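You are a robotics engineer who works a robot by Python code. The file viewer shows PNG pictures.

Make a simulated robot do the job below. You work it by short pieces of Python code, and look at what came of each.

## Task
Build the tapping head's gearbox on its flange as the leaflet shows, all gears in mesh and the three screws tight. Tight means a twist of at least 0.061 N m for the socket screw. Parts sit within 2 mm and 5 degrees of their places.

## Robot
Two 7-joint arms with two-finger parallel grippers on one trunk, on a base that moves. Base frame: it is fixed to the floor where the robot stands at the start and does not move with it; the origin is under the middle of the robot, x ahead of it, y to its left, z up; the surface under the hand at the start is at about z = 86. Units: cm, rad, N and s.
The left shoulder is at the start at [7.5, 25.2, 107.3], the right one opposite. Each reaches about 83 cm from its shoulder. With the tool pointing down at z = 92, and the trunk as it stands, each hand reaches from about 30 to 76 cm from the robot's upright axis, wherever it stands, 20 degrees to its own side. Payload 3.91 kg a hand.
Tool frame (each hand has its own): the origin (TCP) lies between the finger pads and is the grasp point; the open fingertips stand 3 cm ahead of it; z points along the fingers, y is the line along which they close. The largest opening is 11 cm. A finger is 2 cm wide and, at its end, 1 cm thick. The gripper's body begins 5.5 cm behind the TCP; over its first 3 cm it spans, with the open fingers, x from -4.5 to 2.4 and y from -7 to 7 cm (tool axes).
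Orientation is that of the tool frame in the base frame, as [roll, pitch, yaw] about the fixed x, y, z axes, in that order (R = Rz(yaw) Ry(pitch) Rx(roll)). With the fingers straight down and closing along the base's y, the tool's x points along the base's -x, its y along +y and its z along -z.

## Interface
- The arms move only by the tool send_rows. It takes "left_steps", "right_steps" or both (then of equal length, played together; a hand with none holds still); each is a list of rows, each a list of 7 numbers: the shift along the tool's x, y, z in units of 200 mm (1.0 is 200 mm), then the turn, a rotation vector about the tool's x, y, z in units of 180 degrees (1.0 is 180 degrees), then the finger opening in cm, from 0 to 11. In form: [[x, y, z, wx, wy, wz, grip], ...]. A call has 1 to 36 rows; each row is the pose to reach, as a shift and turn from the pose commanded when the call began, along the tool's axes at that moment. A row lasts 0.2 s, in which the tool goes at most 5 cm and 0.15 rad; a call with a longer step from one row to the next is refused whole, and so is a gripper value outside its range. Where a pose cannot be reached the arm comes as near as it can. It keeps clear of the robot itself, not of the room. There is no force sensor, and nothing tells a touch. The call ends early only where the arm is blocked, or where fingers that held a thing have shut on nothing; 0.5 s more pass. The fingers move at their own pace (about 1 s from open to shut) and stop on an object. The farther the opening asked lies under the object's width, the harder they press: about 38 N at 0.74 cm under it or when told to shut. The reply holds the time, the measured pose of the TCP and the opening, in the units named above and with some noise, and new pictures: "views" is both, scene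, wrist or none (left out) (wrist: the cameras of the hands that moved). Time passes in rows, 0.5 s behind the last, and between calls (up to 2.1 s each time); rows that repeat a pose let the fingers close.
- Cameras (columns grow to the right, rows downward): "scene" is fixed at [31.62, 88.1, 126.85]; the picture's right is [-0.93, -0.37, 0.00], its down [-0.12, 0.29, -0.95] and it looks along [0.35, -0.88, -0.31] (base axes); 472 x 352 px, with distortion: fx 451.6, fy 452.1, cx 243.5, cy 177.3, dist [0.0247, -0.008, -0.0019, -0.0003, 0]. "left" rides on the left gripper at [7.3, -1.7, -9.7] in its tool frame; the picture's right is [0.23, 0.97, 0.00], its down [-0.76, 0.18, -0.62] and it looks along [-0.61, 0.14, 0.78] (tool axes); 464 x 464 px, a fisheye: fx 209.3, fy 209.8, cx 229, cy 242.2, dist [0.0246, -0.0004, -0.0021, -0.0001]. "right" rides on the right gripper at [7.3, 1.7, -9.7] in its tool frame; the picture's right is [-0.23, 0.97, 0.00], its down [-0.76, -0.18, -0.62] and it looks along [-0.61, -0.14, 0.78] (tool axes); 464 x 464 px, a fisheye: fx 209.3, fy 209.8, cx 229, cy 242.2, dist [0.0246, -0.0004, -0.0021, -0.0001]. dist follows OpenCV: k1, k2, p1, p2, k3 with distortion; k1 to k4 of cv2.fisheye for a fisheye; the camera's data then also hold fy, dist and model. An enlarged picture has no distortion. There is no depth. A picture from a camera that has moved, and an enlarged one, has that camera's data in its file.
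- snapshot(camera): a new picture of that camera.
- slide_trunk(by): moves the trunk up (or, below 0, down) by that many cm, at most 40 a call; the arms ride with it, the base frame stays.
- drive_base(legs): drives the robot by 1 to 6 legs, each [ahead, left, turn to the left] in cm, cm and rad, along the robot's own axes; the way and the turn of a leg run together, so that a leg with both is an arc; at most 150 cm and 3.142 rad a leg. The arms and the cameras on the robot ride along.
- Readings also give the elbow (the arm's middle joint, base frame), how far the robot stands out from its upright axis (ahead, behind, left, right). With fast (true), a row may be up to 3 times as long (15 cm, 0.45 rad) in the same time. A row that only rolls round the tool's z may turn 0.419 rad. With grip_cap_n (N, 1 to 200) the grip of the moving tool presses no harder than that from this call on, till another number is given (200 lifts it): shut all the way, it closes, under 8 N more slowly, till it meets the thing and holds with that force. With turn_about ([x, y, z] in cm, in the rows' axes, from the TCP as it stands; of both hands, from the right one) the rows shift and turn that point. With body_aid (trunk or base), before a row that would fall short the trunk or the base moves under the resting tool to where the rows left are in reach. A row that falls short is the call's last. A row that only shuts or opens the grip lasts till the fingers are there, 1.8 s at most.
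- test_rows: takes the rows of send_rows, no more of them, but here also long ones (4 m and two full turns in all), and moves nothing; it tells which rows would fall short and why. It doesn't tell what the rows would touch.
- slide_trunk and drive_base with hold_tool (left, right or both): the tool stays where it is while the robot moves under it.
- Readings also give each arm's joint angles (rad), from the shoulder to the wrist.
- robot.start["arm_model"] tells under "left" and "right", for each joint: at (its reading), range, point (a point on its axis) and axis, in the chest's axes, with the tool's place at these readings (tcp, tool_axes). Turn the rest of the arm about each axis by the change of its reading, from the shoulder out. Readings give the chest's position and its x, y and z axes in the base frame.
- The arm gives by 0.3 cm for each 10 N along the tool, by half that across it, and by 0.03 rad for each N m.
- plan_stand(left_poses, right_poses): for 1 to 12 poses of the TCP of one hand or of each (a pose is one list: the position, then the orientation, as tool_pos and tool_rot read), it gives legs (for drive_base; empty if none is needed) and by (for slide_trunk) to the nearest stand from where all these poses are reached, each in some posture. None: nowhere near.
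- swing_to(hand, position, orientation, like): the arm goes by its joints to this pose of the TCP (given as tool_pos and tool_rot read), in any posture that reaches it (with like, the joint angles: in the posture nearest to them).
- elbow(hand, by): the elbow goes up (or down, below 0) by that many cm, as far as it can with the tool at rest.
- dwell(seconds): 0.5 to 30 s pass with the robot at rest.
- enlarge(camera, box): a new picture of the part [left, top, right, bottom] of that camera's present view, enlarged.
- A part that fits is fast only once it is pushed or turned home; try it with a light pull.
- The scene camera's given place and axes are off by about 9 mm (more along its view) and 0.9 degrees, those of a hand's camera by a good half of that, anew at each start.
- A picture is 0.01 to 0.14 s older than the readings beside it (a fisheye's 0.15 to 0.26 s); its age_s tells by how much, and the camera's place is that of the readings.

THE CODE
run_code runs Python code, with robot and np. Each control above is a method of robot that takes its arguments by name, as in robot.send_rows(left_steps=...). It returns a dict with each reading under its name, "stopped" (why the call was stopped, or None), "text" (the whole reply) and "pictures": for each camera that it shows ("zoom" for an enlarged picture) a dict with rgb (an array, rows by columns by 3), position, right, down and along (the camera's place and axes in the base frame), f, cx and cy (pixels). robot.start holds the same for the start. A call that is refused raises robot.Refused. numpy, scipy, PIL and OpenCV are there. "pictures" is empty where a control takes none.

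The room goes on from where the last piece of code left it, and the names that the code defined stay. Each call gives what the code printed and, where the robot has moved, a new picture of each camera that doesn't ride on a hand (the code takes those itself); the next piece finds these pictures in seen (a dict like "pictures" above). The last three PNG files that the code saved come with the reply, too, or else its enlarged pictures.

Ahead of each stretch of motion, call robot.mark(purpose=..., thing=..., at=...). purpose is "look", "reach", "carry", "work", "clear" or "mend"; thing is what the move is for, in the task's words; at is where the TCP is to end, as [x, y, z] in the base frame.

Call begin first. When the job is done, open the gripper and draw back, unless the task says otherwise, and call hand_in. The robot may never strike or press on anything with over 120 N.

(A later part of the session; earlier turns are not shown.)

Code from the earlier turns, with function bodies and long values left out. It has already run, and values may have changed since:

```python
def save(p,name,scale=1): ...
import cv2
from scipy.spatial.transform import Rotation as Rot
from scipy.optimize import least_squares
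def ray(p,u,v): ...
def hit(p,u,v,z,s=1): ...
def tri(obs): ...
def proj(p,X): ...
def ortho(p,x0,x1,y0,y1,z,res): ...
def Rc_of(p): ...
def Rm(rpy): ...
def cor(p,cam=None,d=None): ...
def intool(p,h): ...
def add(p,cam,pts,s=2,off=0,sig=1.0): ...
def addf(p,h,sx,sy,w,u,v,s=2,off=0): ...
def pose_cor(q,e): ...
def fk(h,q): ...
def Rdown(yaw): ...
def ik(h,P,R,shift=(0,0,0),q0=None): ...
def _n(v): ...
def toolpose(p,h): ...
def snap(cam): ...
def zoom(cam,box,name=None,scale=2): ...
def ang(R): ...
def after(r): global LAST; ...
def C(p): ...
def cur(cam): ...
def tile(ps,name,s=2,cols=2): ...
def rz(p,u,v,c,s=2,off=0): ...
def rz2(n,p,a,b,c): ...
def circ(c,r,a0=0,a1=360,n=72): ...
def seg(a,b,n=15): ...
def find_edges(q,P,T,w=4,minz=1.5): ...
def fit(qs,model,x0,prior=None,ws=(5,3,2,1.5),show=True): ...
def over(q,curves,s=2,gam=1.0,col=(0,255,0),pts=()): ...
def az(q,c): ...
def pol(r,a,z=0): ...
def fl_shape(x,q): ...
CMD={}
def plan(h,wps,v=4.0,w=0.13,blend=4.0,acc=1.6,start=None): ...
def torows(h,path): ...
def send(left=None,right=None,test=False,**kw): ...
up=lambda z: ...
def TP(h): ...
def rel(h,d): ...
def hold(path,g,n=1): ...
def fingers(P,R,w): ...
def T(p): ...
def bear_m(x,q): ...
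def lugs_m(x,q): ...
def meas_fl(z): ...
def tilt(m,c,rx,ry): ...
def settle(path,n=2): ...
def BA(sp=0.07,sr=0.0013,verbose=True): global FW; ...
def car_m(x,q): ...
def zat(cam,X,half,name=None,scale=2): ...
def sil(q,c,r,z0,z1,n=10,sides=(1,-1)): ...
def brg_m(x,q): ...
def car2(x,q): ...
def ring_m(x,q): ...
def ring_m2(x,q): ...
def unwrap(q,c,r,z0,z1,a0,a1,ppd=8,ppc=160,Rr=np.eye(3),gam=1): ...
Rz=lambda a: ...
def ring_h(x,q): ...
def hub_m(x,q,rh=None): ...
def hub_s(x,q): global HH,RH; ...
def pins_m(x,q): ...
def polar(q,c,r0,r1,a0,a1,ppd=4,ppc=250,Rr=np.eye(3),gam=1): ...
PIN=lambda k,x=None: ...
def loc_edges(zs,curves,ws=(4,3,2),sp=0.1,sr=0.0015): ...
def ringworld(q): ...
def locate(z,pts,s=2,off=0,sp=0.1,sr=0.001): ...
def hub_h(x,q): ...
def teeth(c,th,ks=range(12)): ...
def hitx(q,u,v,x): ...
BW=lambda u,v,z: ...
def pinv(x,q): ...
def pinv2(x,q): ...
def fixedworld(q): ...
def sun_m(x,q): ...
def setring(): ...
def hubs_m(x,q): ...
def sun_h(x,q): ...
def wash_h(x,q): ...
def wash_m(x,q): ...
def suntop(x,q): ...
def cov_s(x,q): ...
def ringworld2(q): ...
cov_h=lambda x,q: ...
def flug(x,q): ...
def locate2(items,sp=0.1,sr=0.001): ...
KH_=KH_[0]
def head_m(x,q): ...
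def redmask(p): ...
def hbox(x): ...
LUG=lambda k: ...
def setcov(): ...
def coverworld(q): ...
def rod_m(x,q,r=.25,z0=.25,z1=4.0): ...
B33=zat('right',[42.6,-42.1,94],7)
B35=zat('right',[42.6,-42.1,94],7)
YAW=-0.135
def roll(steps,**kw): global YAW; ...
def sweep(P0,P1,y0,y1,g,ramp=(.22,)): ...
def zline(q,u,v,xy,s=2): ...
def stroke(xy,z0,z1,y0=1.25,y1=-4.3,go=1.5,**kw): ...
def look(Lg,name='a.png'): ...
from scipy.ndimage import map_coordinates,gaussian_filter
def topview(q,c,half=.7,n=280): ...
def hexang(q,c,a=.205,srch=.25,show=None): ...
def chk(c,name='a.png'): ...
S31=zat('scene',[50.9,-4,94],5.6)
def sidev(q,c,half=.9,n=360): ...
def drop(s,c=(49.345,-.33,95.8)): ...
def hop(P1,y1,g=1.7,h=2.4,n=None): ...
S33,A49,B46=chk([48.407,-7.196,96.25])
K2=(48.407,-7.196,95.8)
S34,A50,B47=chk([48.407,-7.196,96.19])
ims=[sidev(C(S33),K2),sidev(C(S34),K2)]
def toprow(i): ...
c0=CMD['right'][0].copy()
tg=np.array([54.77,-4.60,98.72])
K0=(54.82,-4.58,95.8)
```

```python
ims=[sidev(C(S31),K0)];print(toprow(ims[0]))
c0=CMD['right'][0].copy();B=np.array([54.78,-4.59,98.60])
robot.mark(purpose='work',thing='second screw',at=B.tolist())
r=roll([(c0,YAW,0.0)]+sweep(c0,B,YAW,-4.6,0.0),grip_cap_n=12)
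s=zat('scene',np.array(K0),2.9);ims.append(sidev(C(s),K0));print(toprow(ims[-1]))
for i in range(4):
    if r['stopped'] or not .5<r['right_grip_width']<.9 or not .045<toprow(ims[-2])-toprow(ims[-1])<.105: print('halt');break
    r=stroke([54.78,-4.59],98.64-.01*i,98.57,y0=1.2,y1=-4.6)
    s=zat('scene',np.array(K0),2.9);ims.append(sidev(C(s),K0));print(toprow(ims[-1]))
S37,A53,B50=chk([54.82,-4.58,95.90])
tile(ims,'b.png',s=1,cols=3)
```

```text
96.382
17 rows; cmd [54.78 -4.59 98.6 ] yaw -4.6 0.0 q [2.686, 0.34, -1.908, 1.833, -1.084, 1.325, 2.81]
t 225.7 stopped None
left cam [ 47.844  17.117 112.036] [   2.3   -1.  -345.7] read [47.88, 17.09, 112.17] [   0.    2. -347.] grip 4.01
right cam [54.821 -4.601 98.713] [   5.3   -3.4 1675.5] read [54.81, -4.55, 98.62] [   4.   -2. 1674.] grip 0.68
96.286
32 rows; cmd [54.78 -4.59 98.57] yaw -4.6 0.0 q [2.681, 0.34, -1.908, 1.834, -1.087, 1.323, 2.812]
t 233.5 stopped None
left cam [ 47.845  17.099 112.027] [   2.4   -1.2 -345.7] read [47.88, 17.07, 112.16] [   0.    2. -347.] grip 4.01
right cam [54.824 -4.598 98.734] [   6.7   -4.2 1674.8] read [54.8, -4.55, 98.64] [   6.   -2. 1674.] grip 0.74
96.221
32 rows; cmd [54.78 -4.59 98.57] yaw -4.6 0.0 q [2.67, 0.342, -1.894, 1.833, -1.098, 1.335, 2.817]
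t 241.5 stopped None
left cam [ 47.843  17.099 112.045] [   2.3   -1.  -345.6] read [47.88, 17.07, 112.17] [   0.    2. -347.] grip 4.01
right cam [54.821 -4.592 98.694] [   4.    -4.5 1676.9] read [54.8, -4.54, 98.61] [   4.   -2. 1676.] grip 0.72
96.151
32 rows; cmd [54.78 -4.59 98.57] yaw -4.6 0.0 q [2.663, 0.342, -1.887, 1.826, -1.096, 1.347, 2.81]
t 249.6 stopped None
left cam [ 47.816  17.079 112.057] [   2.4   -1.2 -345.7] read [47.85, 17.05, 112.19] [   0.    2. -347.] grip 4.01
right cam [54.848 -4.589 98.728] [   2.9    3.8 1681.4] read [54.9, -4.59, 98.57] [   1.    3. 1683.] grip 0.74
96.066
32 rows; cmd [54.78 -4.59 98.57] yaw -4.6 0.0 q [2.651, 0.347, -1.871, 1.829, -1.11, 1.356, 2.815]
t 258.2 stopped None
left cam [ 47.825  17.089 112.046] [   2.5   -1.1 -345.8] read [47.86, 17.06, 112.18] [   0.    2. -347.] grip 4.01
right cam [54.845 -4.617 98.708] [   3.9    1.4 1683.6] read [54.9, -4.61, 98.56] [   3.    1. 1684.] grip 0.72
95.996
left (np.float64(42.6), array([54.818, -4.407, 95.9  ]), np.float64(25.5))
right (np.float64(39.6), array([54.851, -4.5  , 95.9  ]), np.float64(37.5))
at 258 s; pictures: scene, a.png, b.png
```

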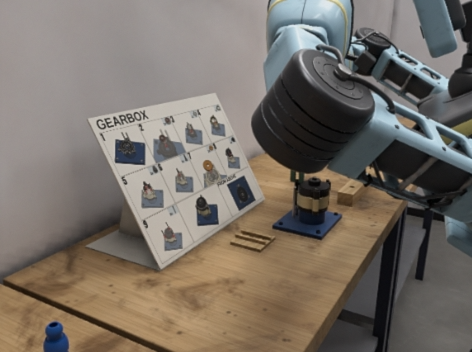

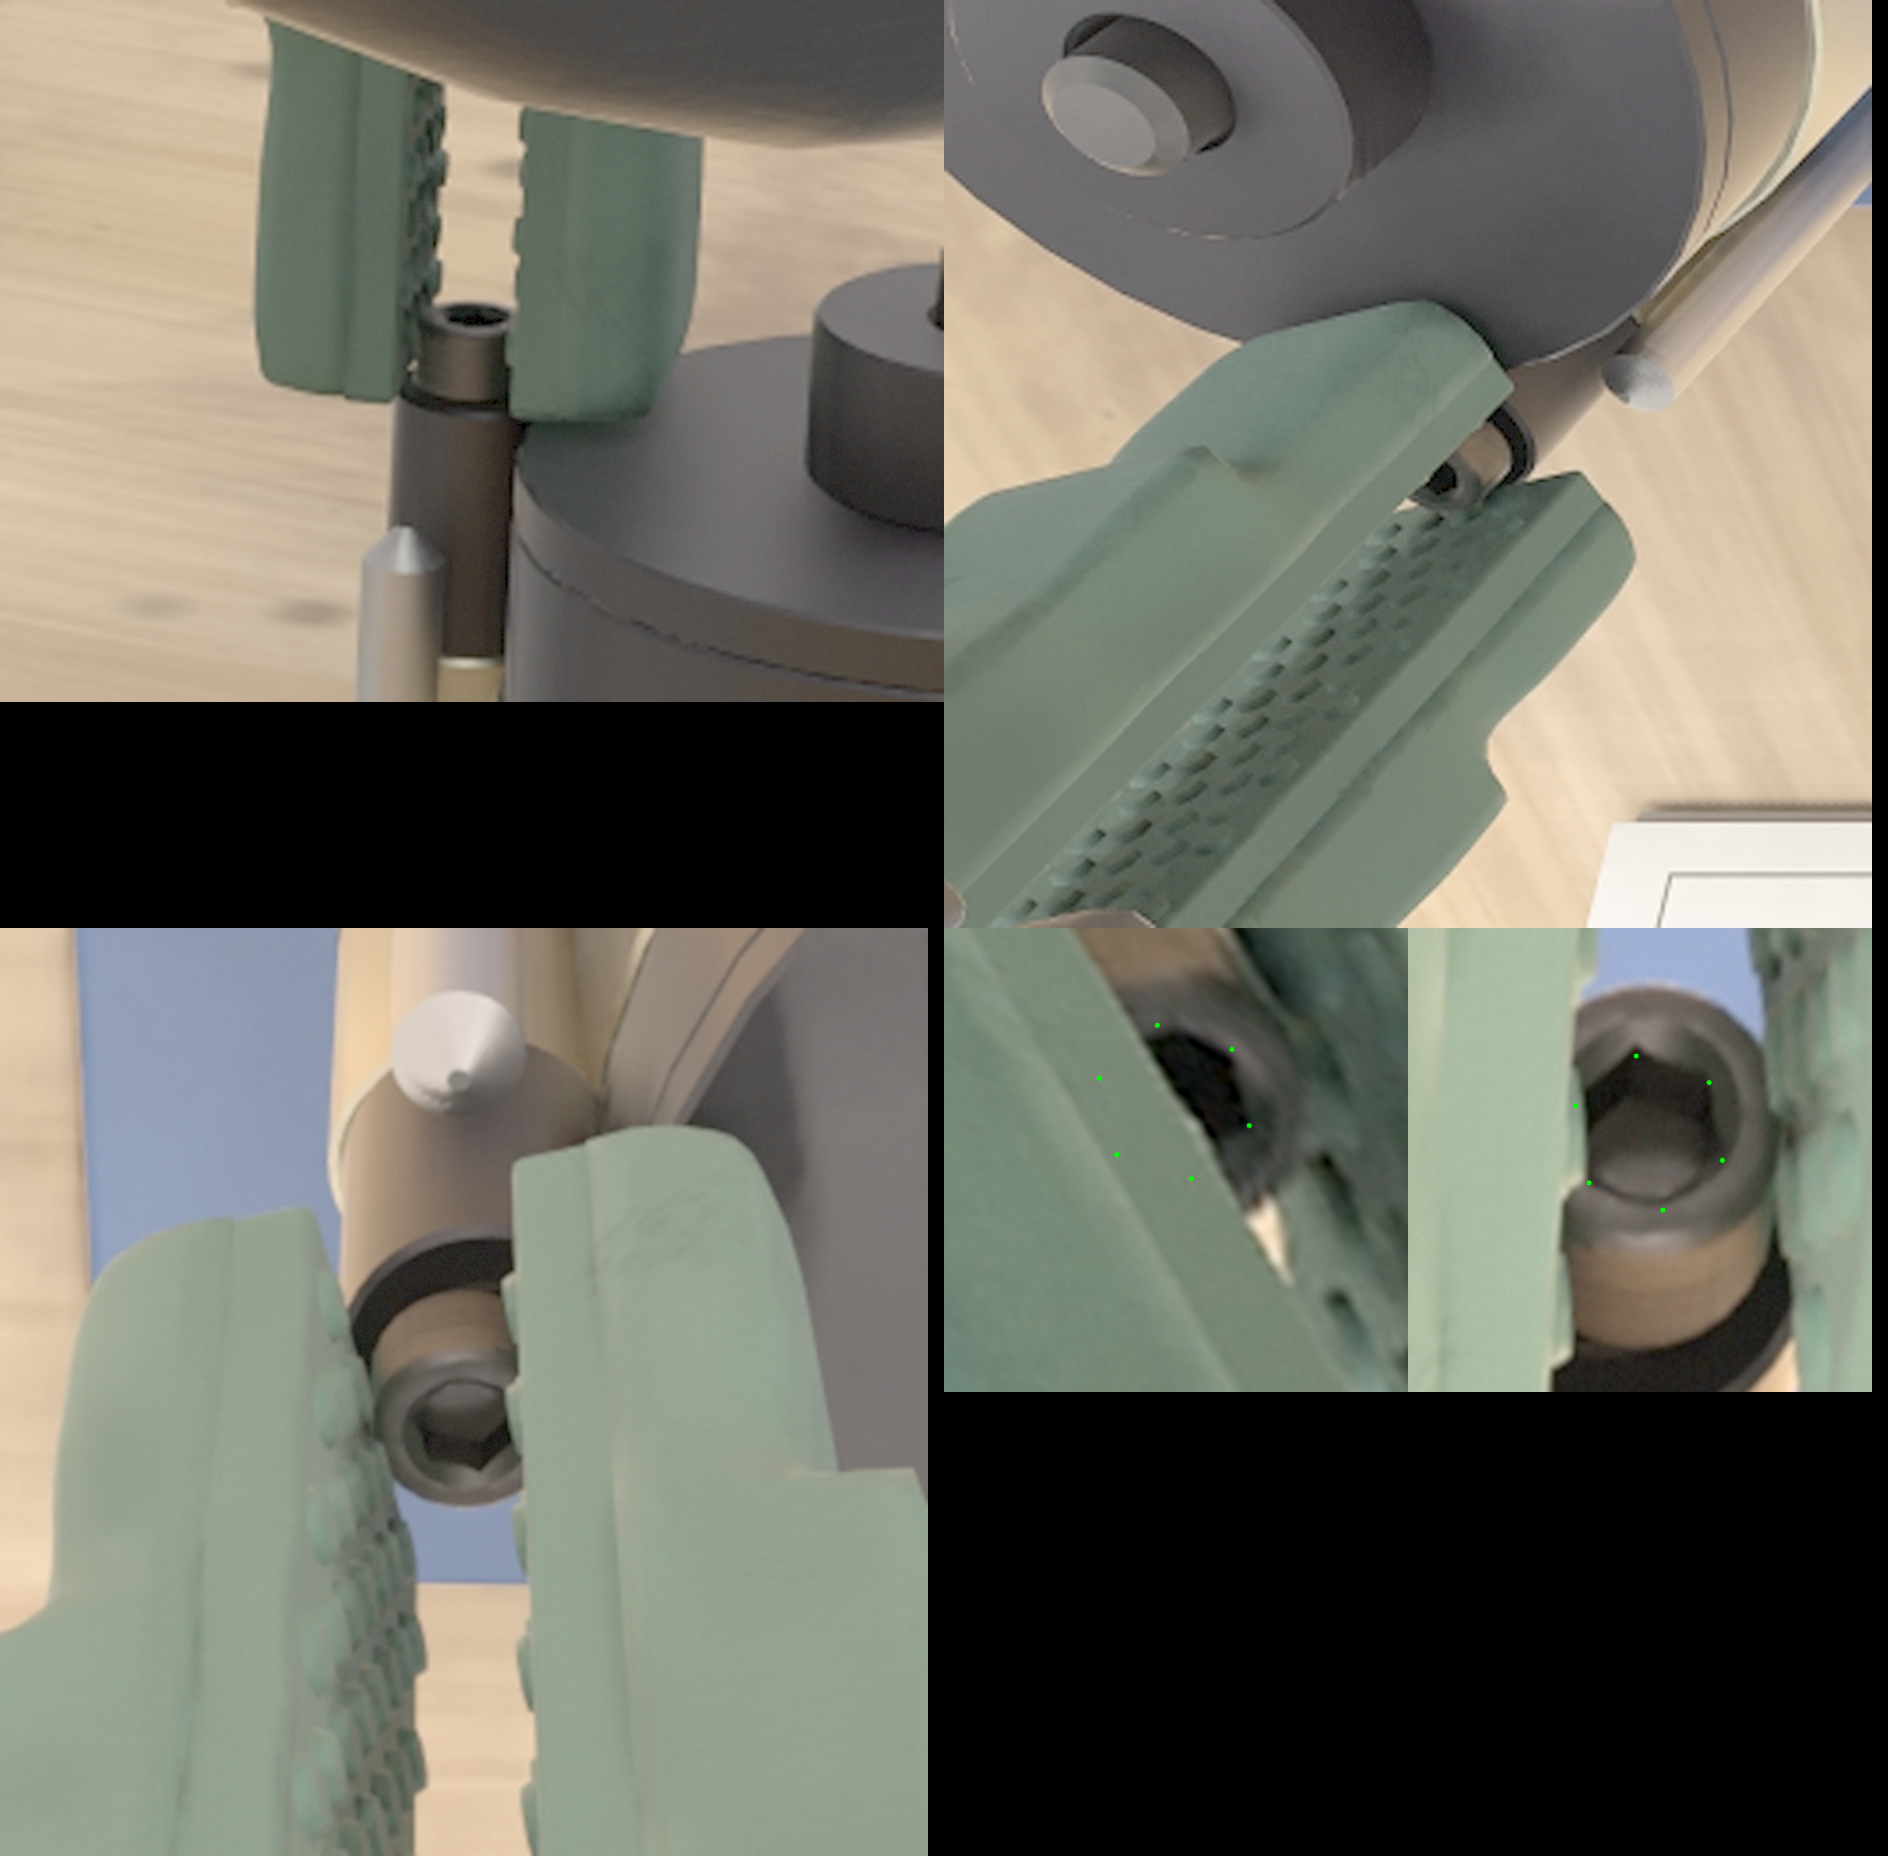

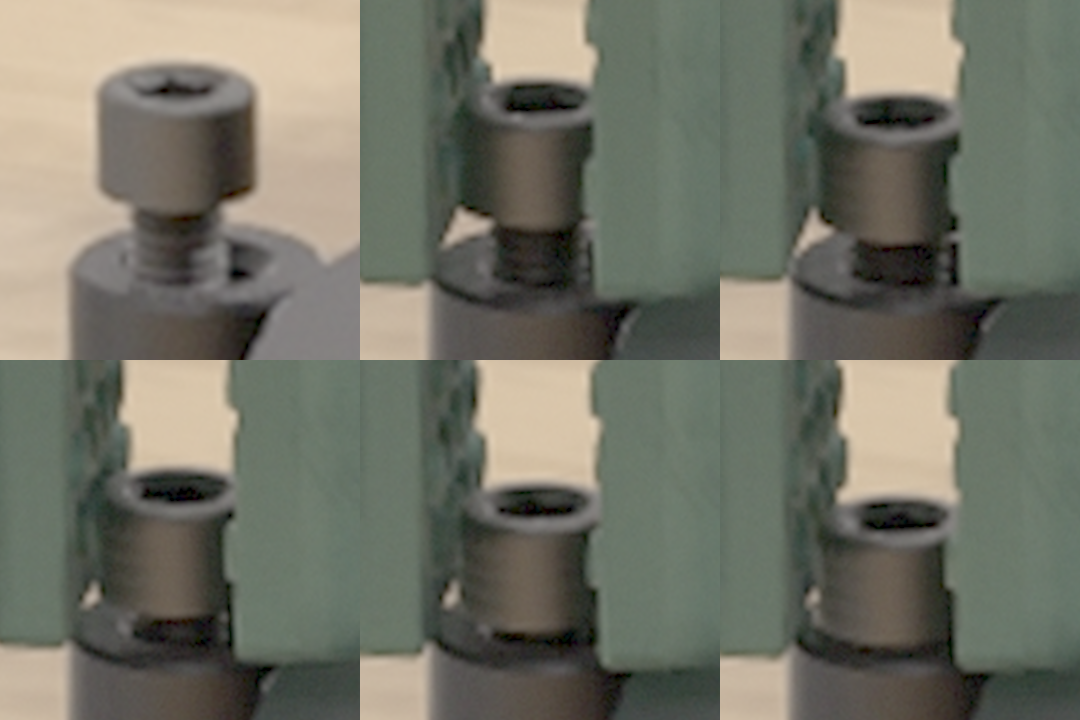

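```python
def with_yaw(p,y1,n_end=2,n0=0):
    n=len(p)-n_end-n0;w=np.minimum(1,np.minimum(np.arange(1,n+1),np.arange(n,0,-1))/2.5);f=np.concatenate([np.zeros(n0),np.cumsum(w)/w.sum(),np.ones(n_end)])
    print('max roll/row',abs(y1-YAW)/w.sum())
    return [(P,YAW+(y1-YAW)*a,g) for (P,R,g),a in zip(p,f)]
c0=CMD['right'][0].copy()
robot.mark(purpose='clear',thing='second screw',at=c0.tolist())
r=roll([(c0,YAW,1.7)])
tg=np.array([42.53,-42.22,101.8])
robot.mark(purpose='reach',thing='hex key',at=[tg[0],tg[1],96.4])
p=settle(plan('right',[(c0+up(4.5),None,None,2.0),(tg+[1.2,4,3.0],None,3.8),(tg+up(2),None,4.0),(tg,None,4.0,1.5)]),2)
r=roll(with_yaw(p,-0.135,n_end=3),fast=True)
B51=zat('right',[42.6,-42.15,95],6);B52=zat('right',KH_+up(1),3)
A54=zat('left',[50.9,-3.5,92],8.0);S38=zat('scene',[50.9,-4,94],5.6)
AH=[zat('left',list(k[:2])+[95.85],2) for k in (K0,(49.345,-.33),K2)]
P,R=TP('right')
tile([over(C(B51),fingers(P,R,4.0),gam=.7,pts=[KH_,KH_+up(7.57)]),over(C(B52),[],gam=.6,pts=[KH_]),over(C(A54),[],gam=.6),over(C(S38),[],gam=.6)],'a.png',s=1)
```

```text
1 rows; cmd [54.78 -4.59 98.57] yaw -4.6 1.7 q [2.651, 0.347, -1.871, 1.827, -1.108, 1.36, 2.813]
t 259.6 stopped None
left cam [ 47.816  17.09  112.047] [   2.5   -1.2 -345.7] read [47.85, 17.06, 112.18] [   0.    2. -347.] grip 4.01
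right cam [54.872 -4.563 98.804] [   3.3    0.9 1684.4] read [54.83, -4.63, 98.68] [   1.    1. 1684.] grip 1.72
max roll/row 0.3332089552238805
18 rows; cmd [ 42.53 -42.22 101.8 ] yaw -0.135 4.0 q [2.314, 1.599, -1.269, 2.246, -1.255, 1.953, -2.293]
t 263.2 stopped None
left cam [ 47.807  17.08  112.058] [   2.5   -1.3 -345.6] read [47.85, 17.06, 112.19] [   0.    2. -347.] grip 4.01
right cam [ 42.515 -42.298 101.896] [  -2.9   -4.  -138.2] read [42.61, -42.3, 101.89] [  -2.   -5. -139.] grip 4.02
at 263 s; pictures: scene, a.png
```

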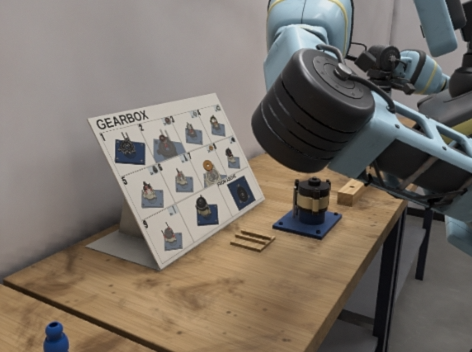

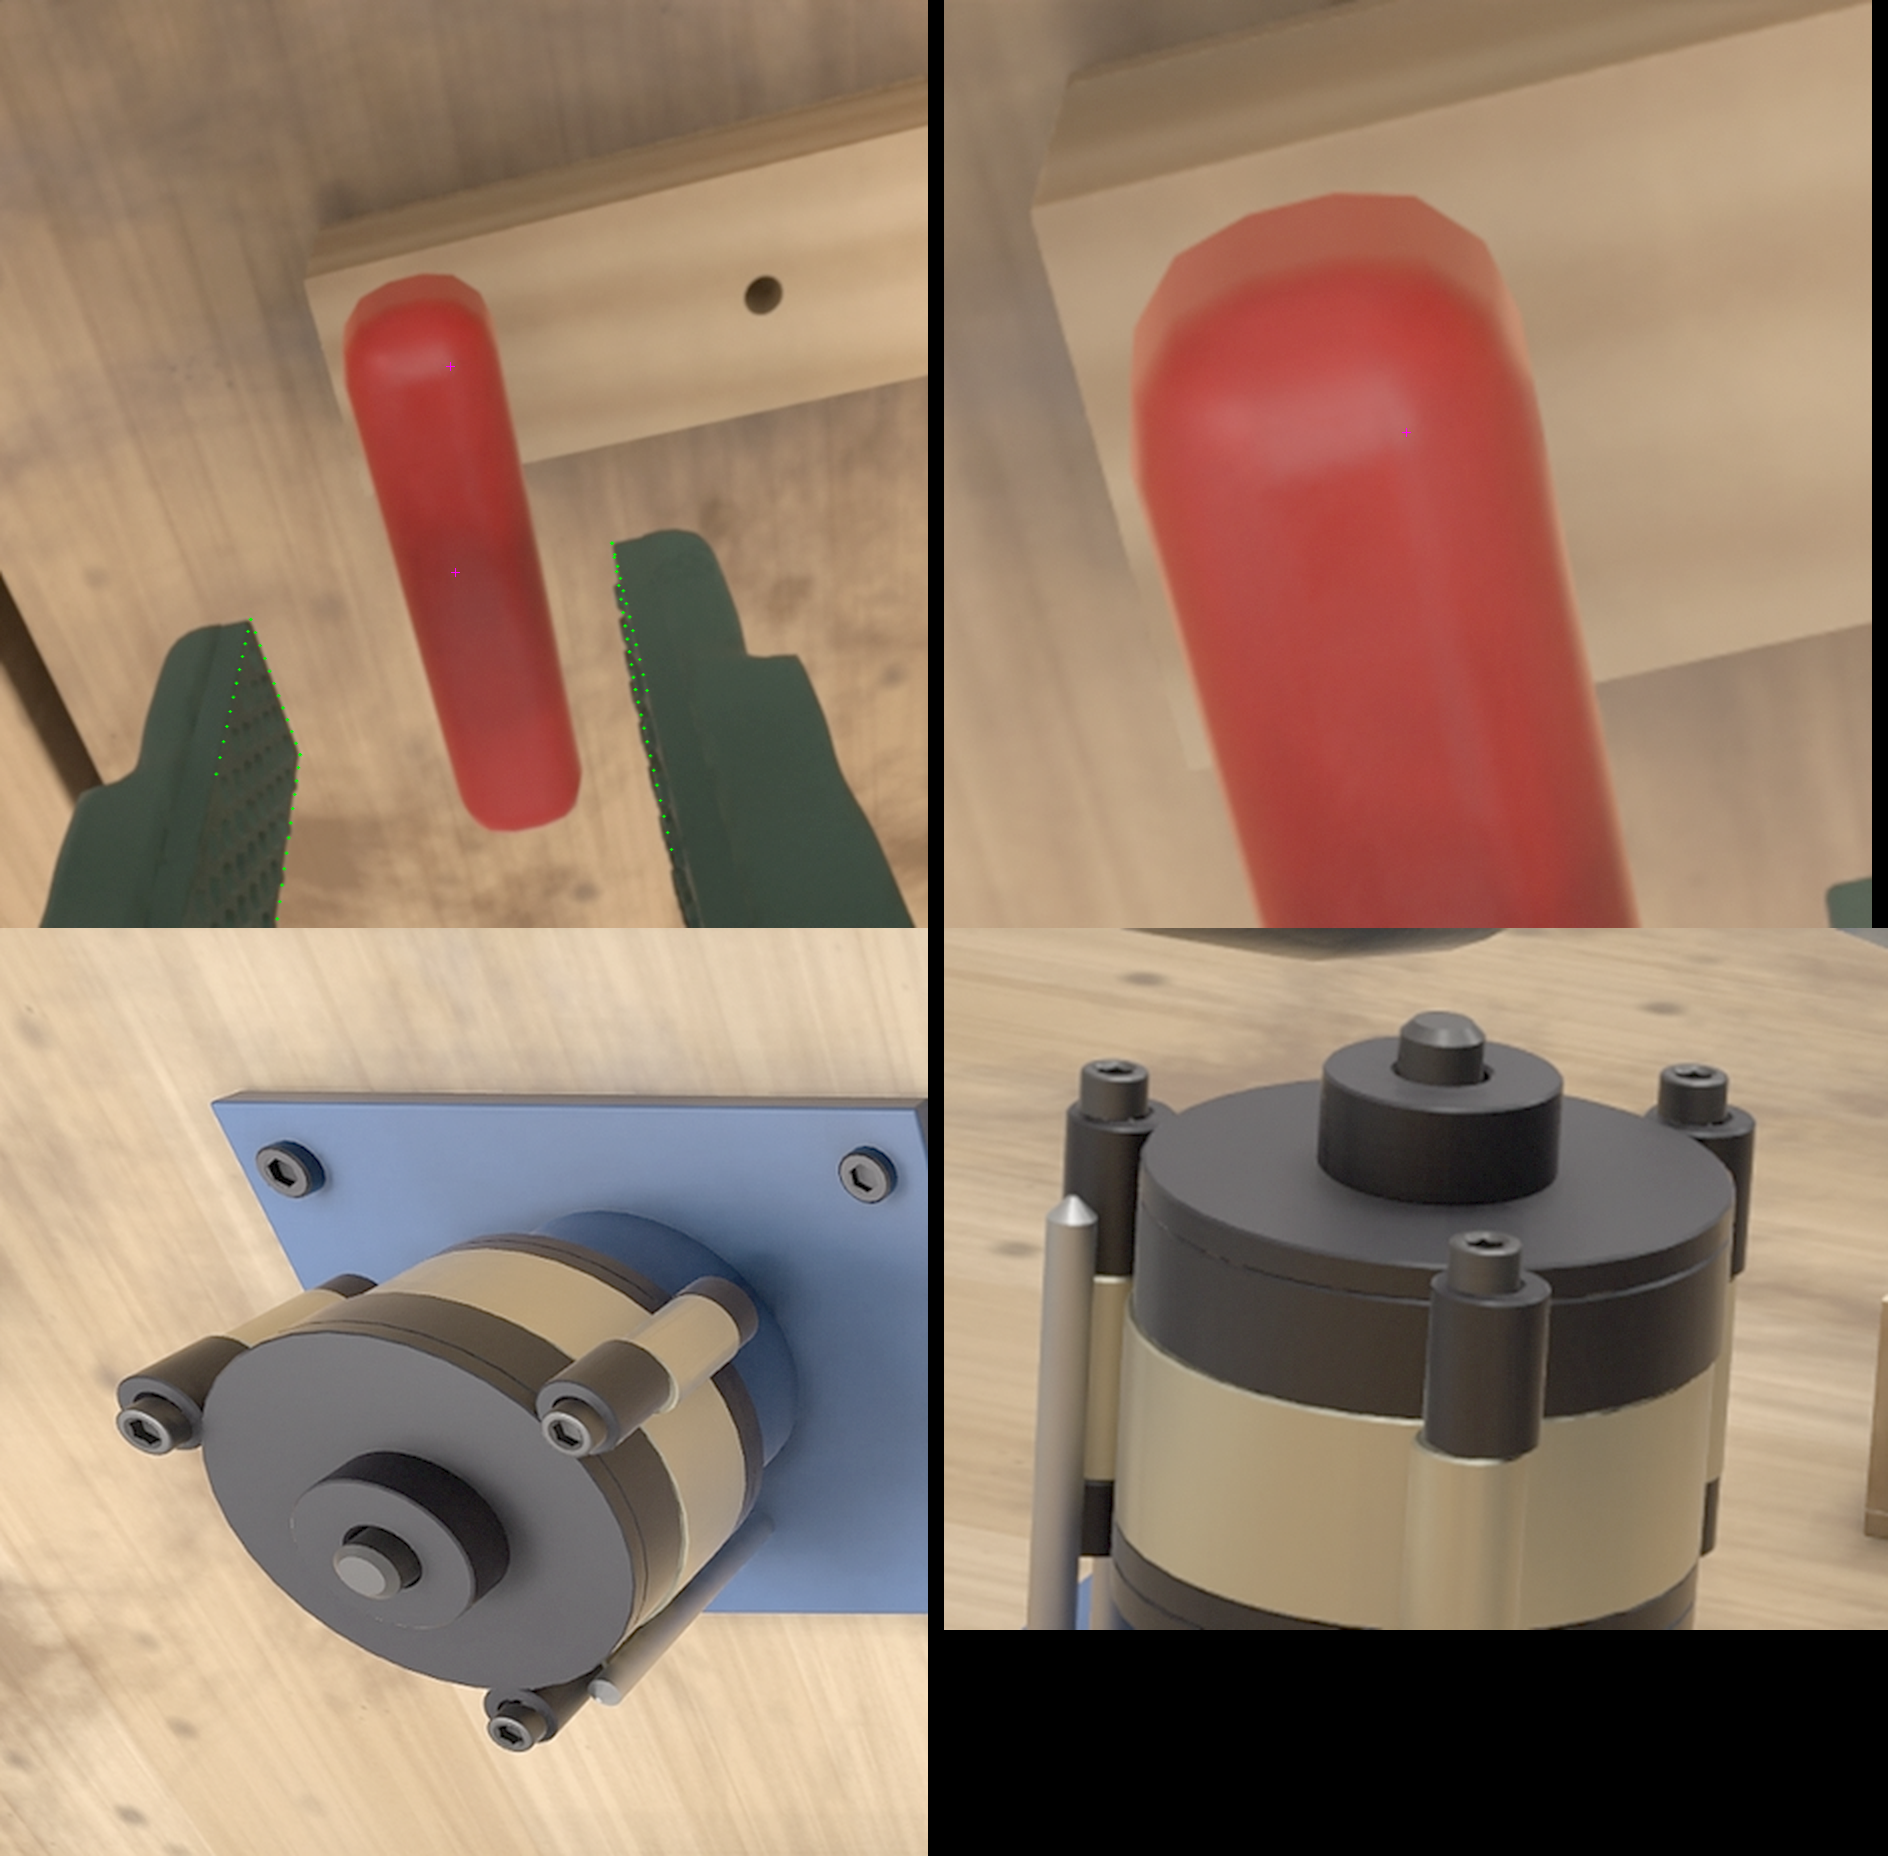

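```python
def redcontour(q,step=6):
    a=q['rgb'].astype(float);f=gaussian_filter((a[...,0]+3)/(a[...,1]+3),.8)
    big=cv2.resize(f,None,fx=3,fy=3,interpolation=cv2.INTER_CUBIC);m=(big>1.95).astype(np.uint8)
    cs,_=cv2.findContours(m,cv2.RETR_EXTERNAL,cv2.CHAIN_APPROX_NONE);c=max(cs,key=cv2.contourArea)[:,0].astype(float);c=(c+.5)/3-.5
    t=np.roll(c,-8,0)-np.roll(c,8,0);t/=np.linalg.norm(t,axis=1)[:,None]+1e-9;n=np.stack([t[:,1],-t[:,0]],1);n*=np.sign(((c-c.mean(0))*n).sum(1))[:,None]
    o=c+4*n;ro=map_coordinates(f,[o[:,1],o[:,0]],order=1,mode='nearest');lo=map_coordinates(a[...,1],[o[:,1],o[:,0]],order=1,mode='nearest')
    ok=(ro>1.2)&(lo>45);c=c[ok][::step*2];n=n[ok][::step*2]
    s=np.linspace(-3,3,25);pr=np.stack([map_coordinates(a[...,1],[c[:,1]+k*n[:,1],c[:,0]+k*n[:,0]],order=3,mode='nearest') for k in s],1);k=np.argmax(np.gradient(pr,axis=1),1)
    return c+s[k][:,None]*n
QS=[C(B33),C(B35),C(B51)];CS=[redcontour(q) for q in QS]
RS=[(q['position'],np.array([_n(ray(q,u,v)) if np.ndim(ray(q,u,v)[0])==0 else _n(ray(q,u,v)[1]) for u,v in c])) for q,c in zip(QS,CS)]
def boxd(x,o,D):
    Rr=Rot.from_rotvec([x[8],x[9],0]).as_matrix()@Rz(x[3]);oo=(o-x[:3])@Rr;DD=D@Rr;h=np.array(x[4:7])-x[7]
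    t0=-(DD@oo);lo=t0-6;hi=t0+6
    def sd(t):
        q=np.abs(oo+t[:,None]*DD)-h;return np.linalg.norm(np.maximum(q,0),axis=1)+np.minimum(q.max(1),0)
    for _ in range(45):
        a=lo+(hi-lo)*.382;b=lo+(hi-lo)*.618;m=sd(a)<sd(b);hi=np.where(m,b,hi);lo=np.where(m,lo,a)
    return sd((lo+hi)/2)-x[7]
x0=np.array([42.6,-42.15,96.9,-.135,3.6,.75,.9,.5,0,0])
s=least_squares(lambda x:np.concatenate([boxd(x,o,D)/.03 for o,D in RS]+[x[8:]/.002]),x0,loss='soft_l1',diff_step=None,x_scale=[.1]*3+[.02]+[.1]*4+[.01]*2);HX2=s.x;print(HX2,np.median(np.abs(s.fun))*.03,[len(c) for c in CS])
print('tool frame',R.T@(HX2[:3]-P))
print('hole',hit(C(B33),1550-944,351,89.32,2),hit(C(B35),1555-928,306,89.32,2),'s3 hole',hit(C(B51),763,295,89.32,2),hit(C(B33),1791-944,299,89.32,2))
ims=[]
for q,c in zip(QS,CS):
    i=over(q,[seg(HX2[:3],np.array([HX2[0],HX2[1],89.32]))],gam=.7)
    for u,v in c: cv2.circle(i,(int(2*u+.5),int(2*v+.5)),1,(0,255,255),-1)
    ims.append(i)
tile(ims,'a.png',s=1)
```

```text
[ 42.764 -42.001  96.898  -0.137   3.683   0.866   1.086   0.682  -0.      0.001] 0.010089876236719808 [57, 65, 156]
tool frame [-0.184  0.34   4.998]
hole [ 42.6   -42.277  89.32 ] [ 42.535 -42.183  89.32 ] s3 hole [ 43.326 -36.835  89.32 ] [ 43.362 -36.829  89.32 ]
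at 263 s; pictures: a.png
```

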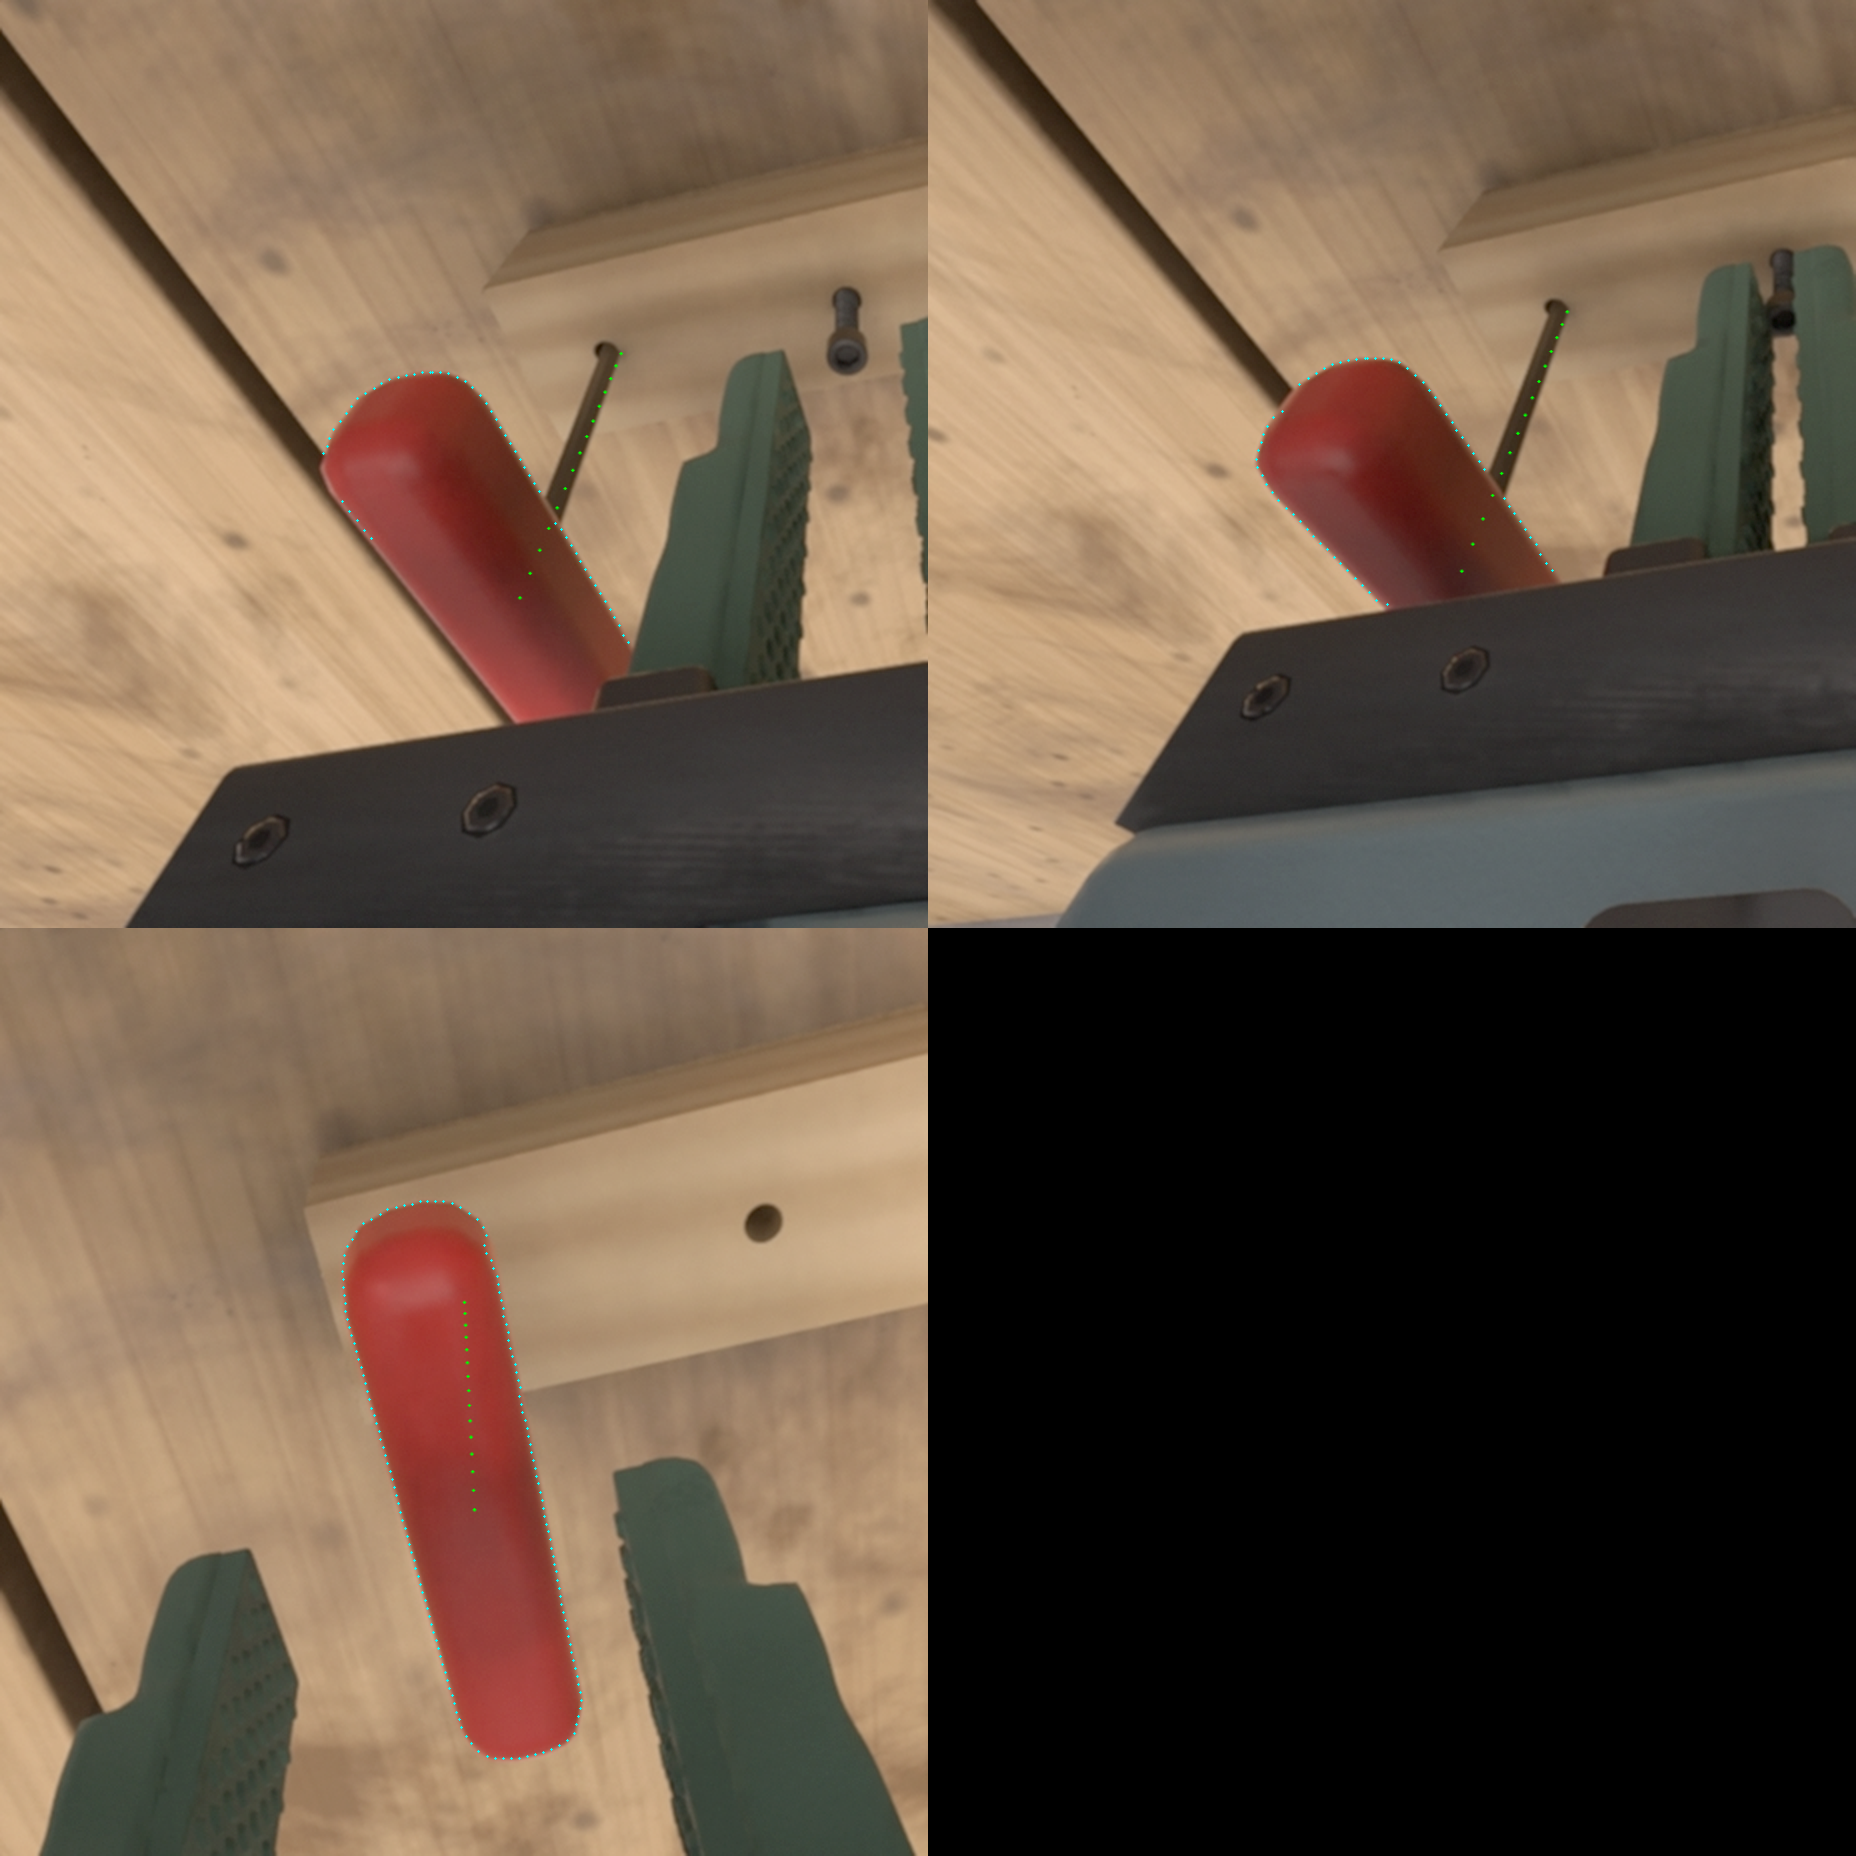

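```python
Ht=R.T@(HX2[:3]-P);Ot=R.T@(np.array([42.575,-42.284,87.9])-P);print(Ht,Ot)
sl=(Ot[0]-Ht[0])/(Ot[2]-Ht[2]);zt=Ht[2]+0.6;print('slope',sl)
dt=np.array([Ht[0]+sl*.6,Ot[1]+.05,zt])
c0,R0,_=CMD['right'];tg=c0+R0@dt;Rg=R0@Rot.from_rotvec([0,sl,0]).as_matrix();print(tg,ang(Rg))
KEYG=(tg.copy(),Rg.copy())
p=plan('right',[(c0+R0@np.array([dt[0],dt[1]+.1,2.0]),Rg,3.8),(tg,Rg,3.2)],v=2.0);p=hold(p,0.0,1)
r=send(right=settle(p,1),grip_cap_n=25)
B53=zat('right',[42.6,-42.15,94],6);B54=zat('right',KH_+up(1),3)
tile([over(C(B53),[],gam=.7),over(C(B54),[],gam=.6)],'a.png',s=1)
```

```text
[-0.184  0.34   4.998] [ 0.003  0.055 13.996]
slope 0.020799834103129747
[ 42.714 -42.139  96.202] [ 0.003  0.021 -0.135]
6 rows; cmd right [ 42.714 -42.139  96.202] [   2.8   20.6 -135. ] 0.0
t 265.9 stopped None
left cam [ 47.807  17.08  112.047] [   2.5   -1.3 -345.7] read [47.85, 17.06, 112.18] [   0.    2. -347.] grip 4.01
right cam [ 42.742 -42.156  96.332] [   1.2   21.  -138. ] read [42.74, -42.19, 96.24] [   2.   24. -140.] grip 1.7
at 266 s; pictures: scene, a.png
```

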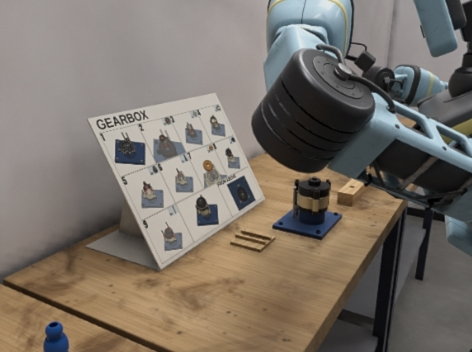

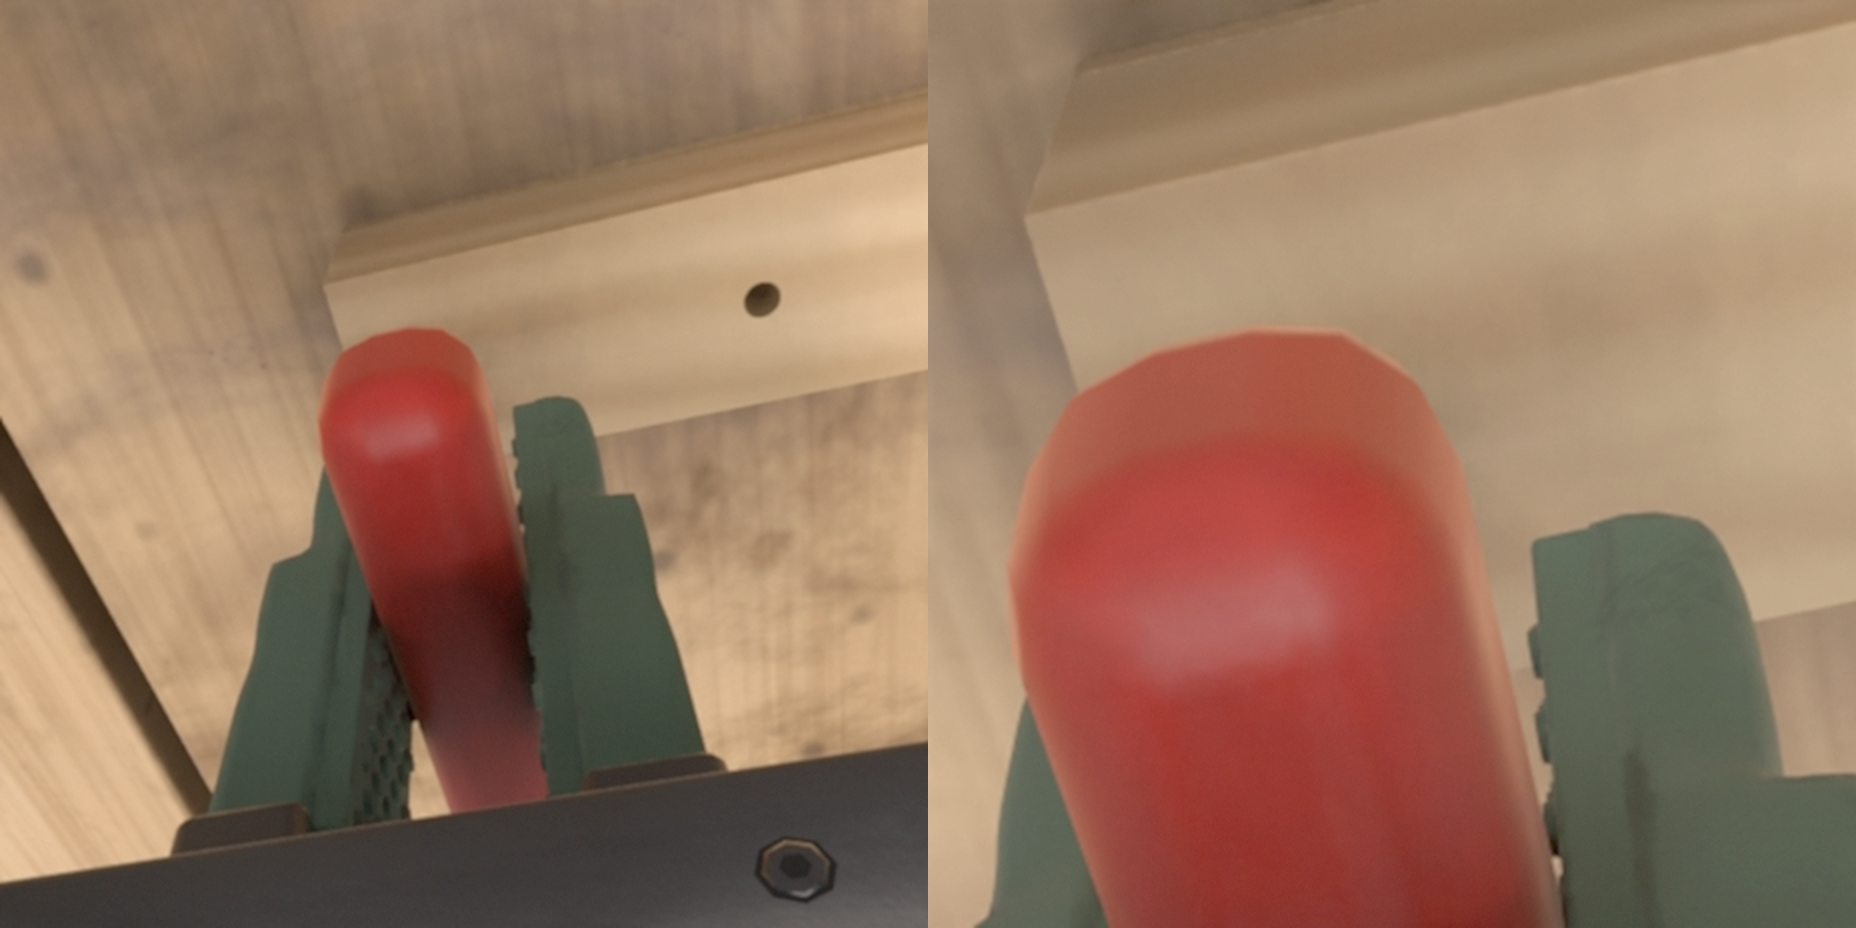

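```python
KS=[np.array([54.82,-4.58,95.89]),np.array([49.345,-.33,95.865]),np.array([48.407,-7.196,95.89])]
sh=[]
for a,k in zip(AH,KS): print(hexang(C(a),k,show=sh))
ims=[]
for q in (C(B33),C(B35)):
    i=sidev(q,[42.65,-42.17,92.5],half=1.0,n=560);ims.append(i)
tile(sh+ims,'a.png',s=1,cols=3)
```

```text
(np.float64(40.1), array([54.816, -4.42 , 95.89 ]), np.float64(49.5))
(np.float64(50.6), array([49.354, -0.155, 95.865]), np.float64(44.0))
(np.float64(42.7), array([48.407, -7.004, 95.89 ]), np.float64(54.3))
at 266 s; pictures: a.png
```

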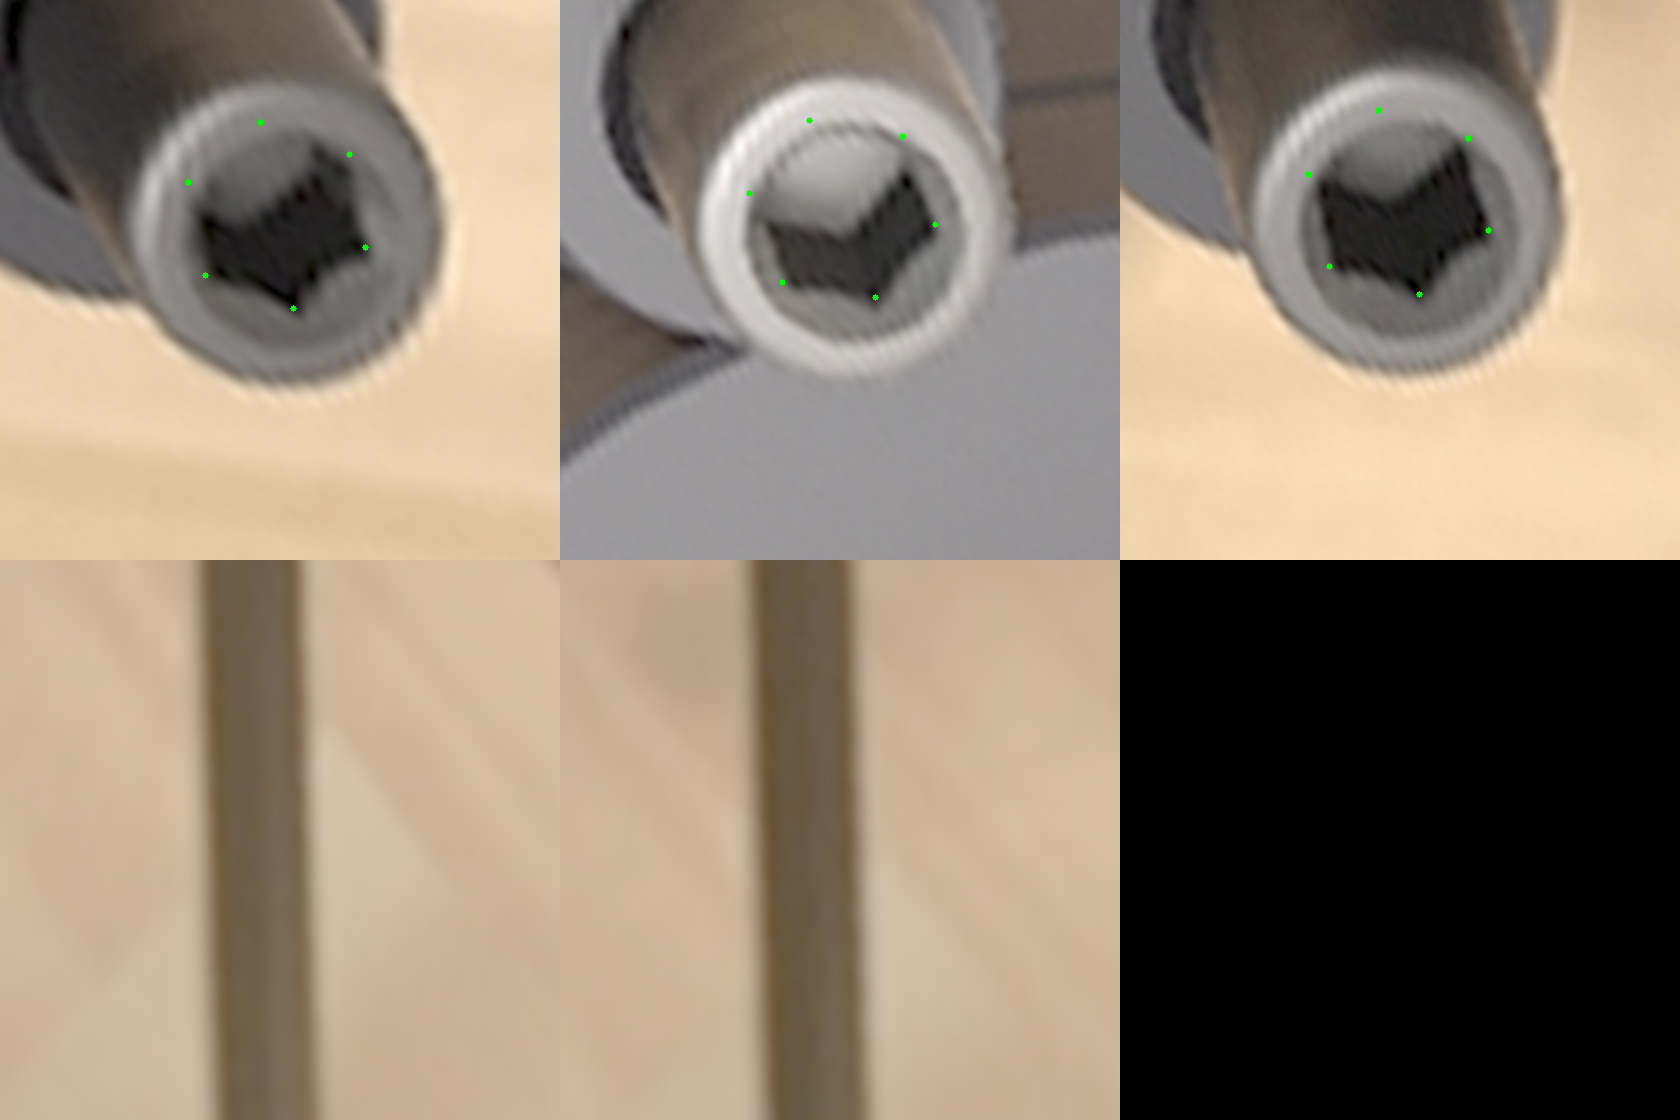

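```python
c0,R0,_=CMD['right'];c0=c0.copy();tg=np.array([49.30,-.36,107.1])
robot.mark(purpose='carry',thing='hex key',at=[tg[0],tg[1],105.7])
ax=-R0[:,2]
p=plan('right',[(c0+ax*4.2,R0,None,1.8),(c0+ax*10,-0.1,None),(tg+[-1.8,-9,3.0],0.75,None),(tg+up(2.2),0.89,None),(tg,0.89,None,1.5)])
r=send(right=settle(p,2));YAW=0.89
def keypics(k):
    a0=zat('left',[50.9,-3.5,92],8.0);a=zat('left',k+up(1.0),2.5);s=zat('scene',k+up(.6),2.9);b=zat('right',k+up(.5),3)
    tile([over(C(a0),[],gam=.6),over(C(a),[],gam=.6),over(C(s),[],gam=.5),over(C(b),[],gam=.6)],'a.png',s=1);return a0,a,s,b
A55,A56,S39,B55=keypics(KS[1])
```

```text
20 rows; cmd right [ 49.3   -0.36 107.1 ] [ -0.   0. 890.] 0.0
t 270.8 stopped None
left cam [ 47.806  17.089 112.047] [   2.4   -1.3 -345.8] read [47.85, 17.06, 112.18] [   0.    2. -347.] grip 4.01
right cam [ 49.415  -0.255 107.113] [ -2.9   0.6 886.7] read [49.47, -0.26, 106.99] [ -3.   1. 885.] grip 1.7
at 271 s; pictures: scene, a.png
```

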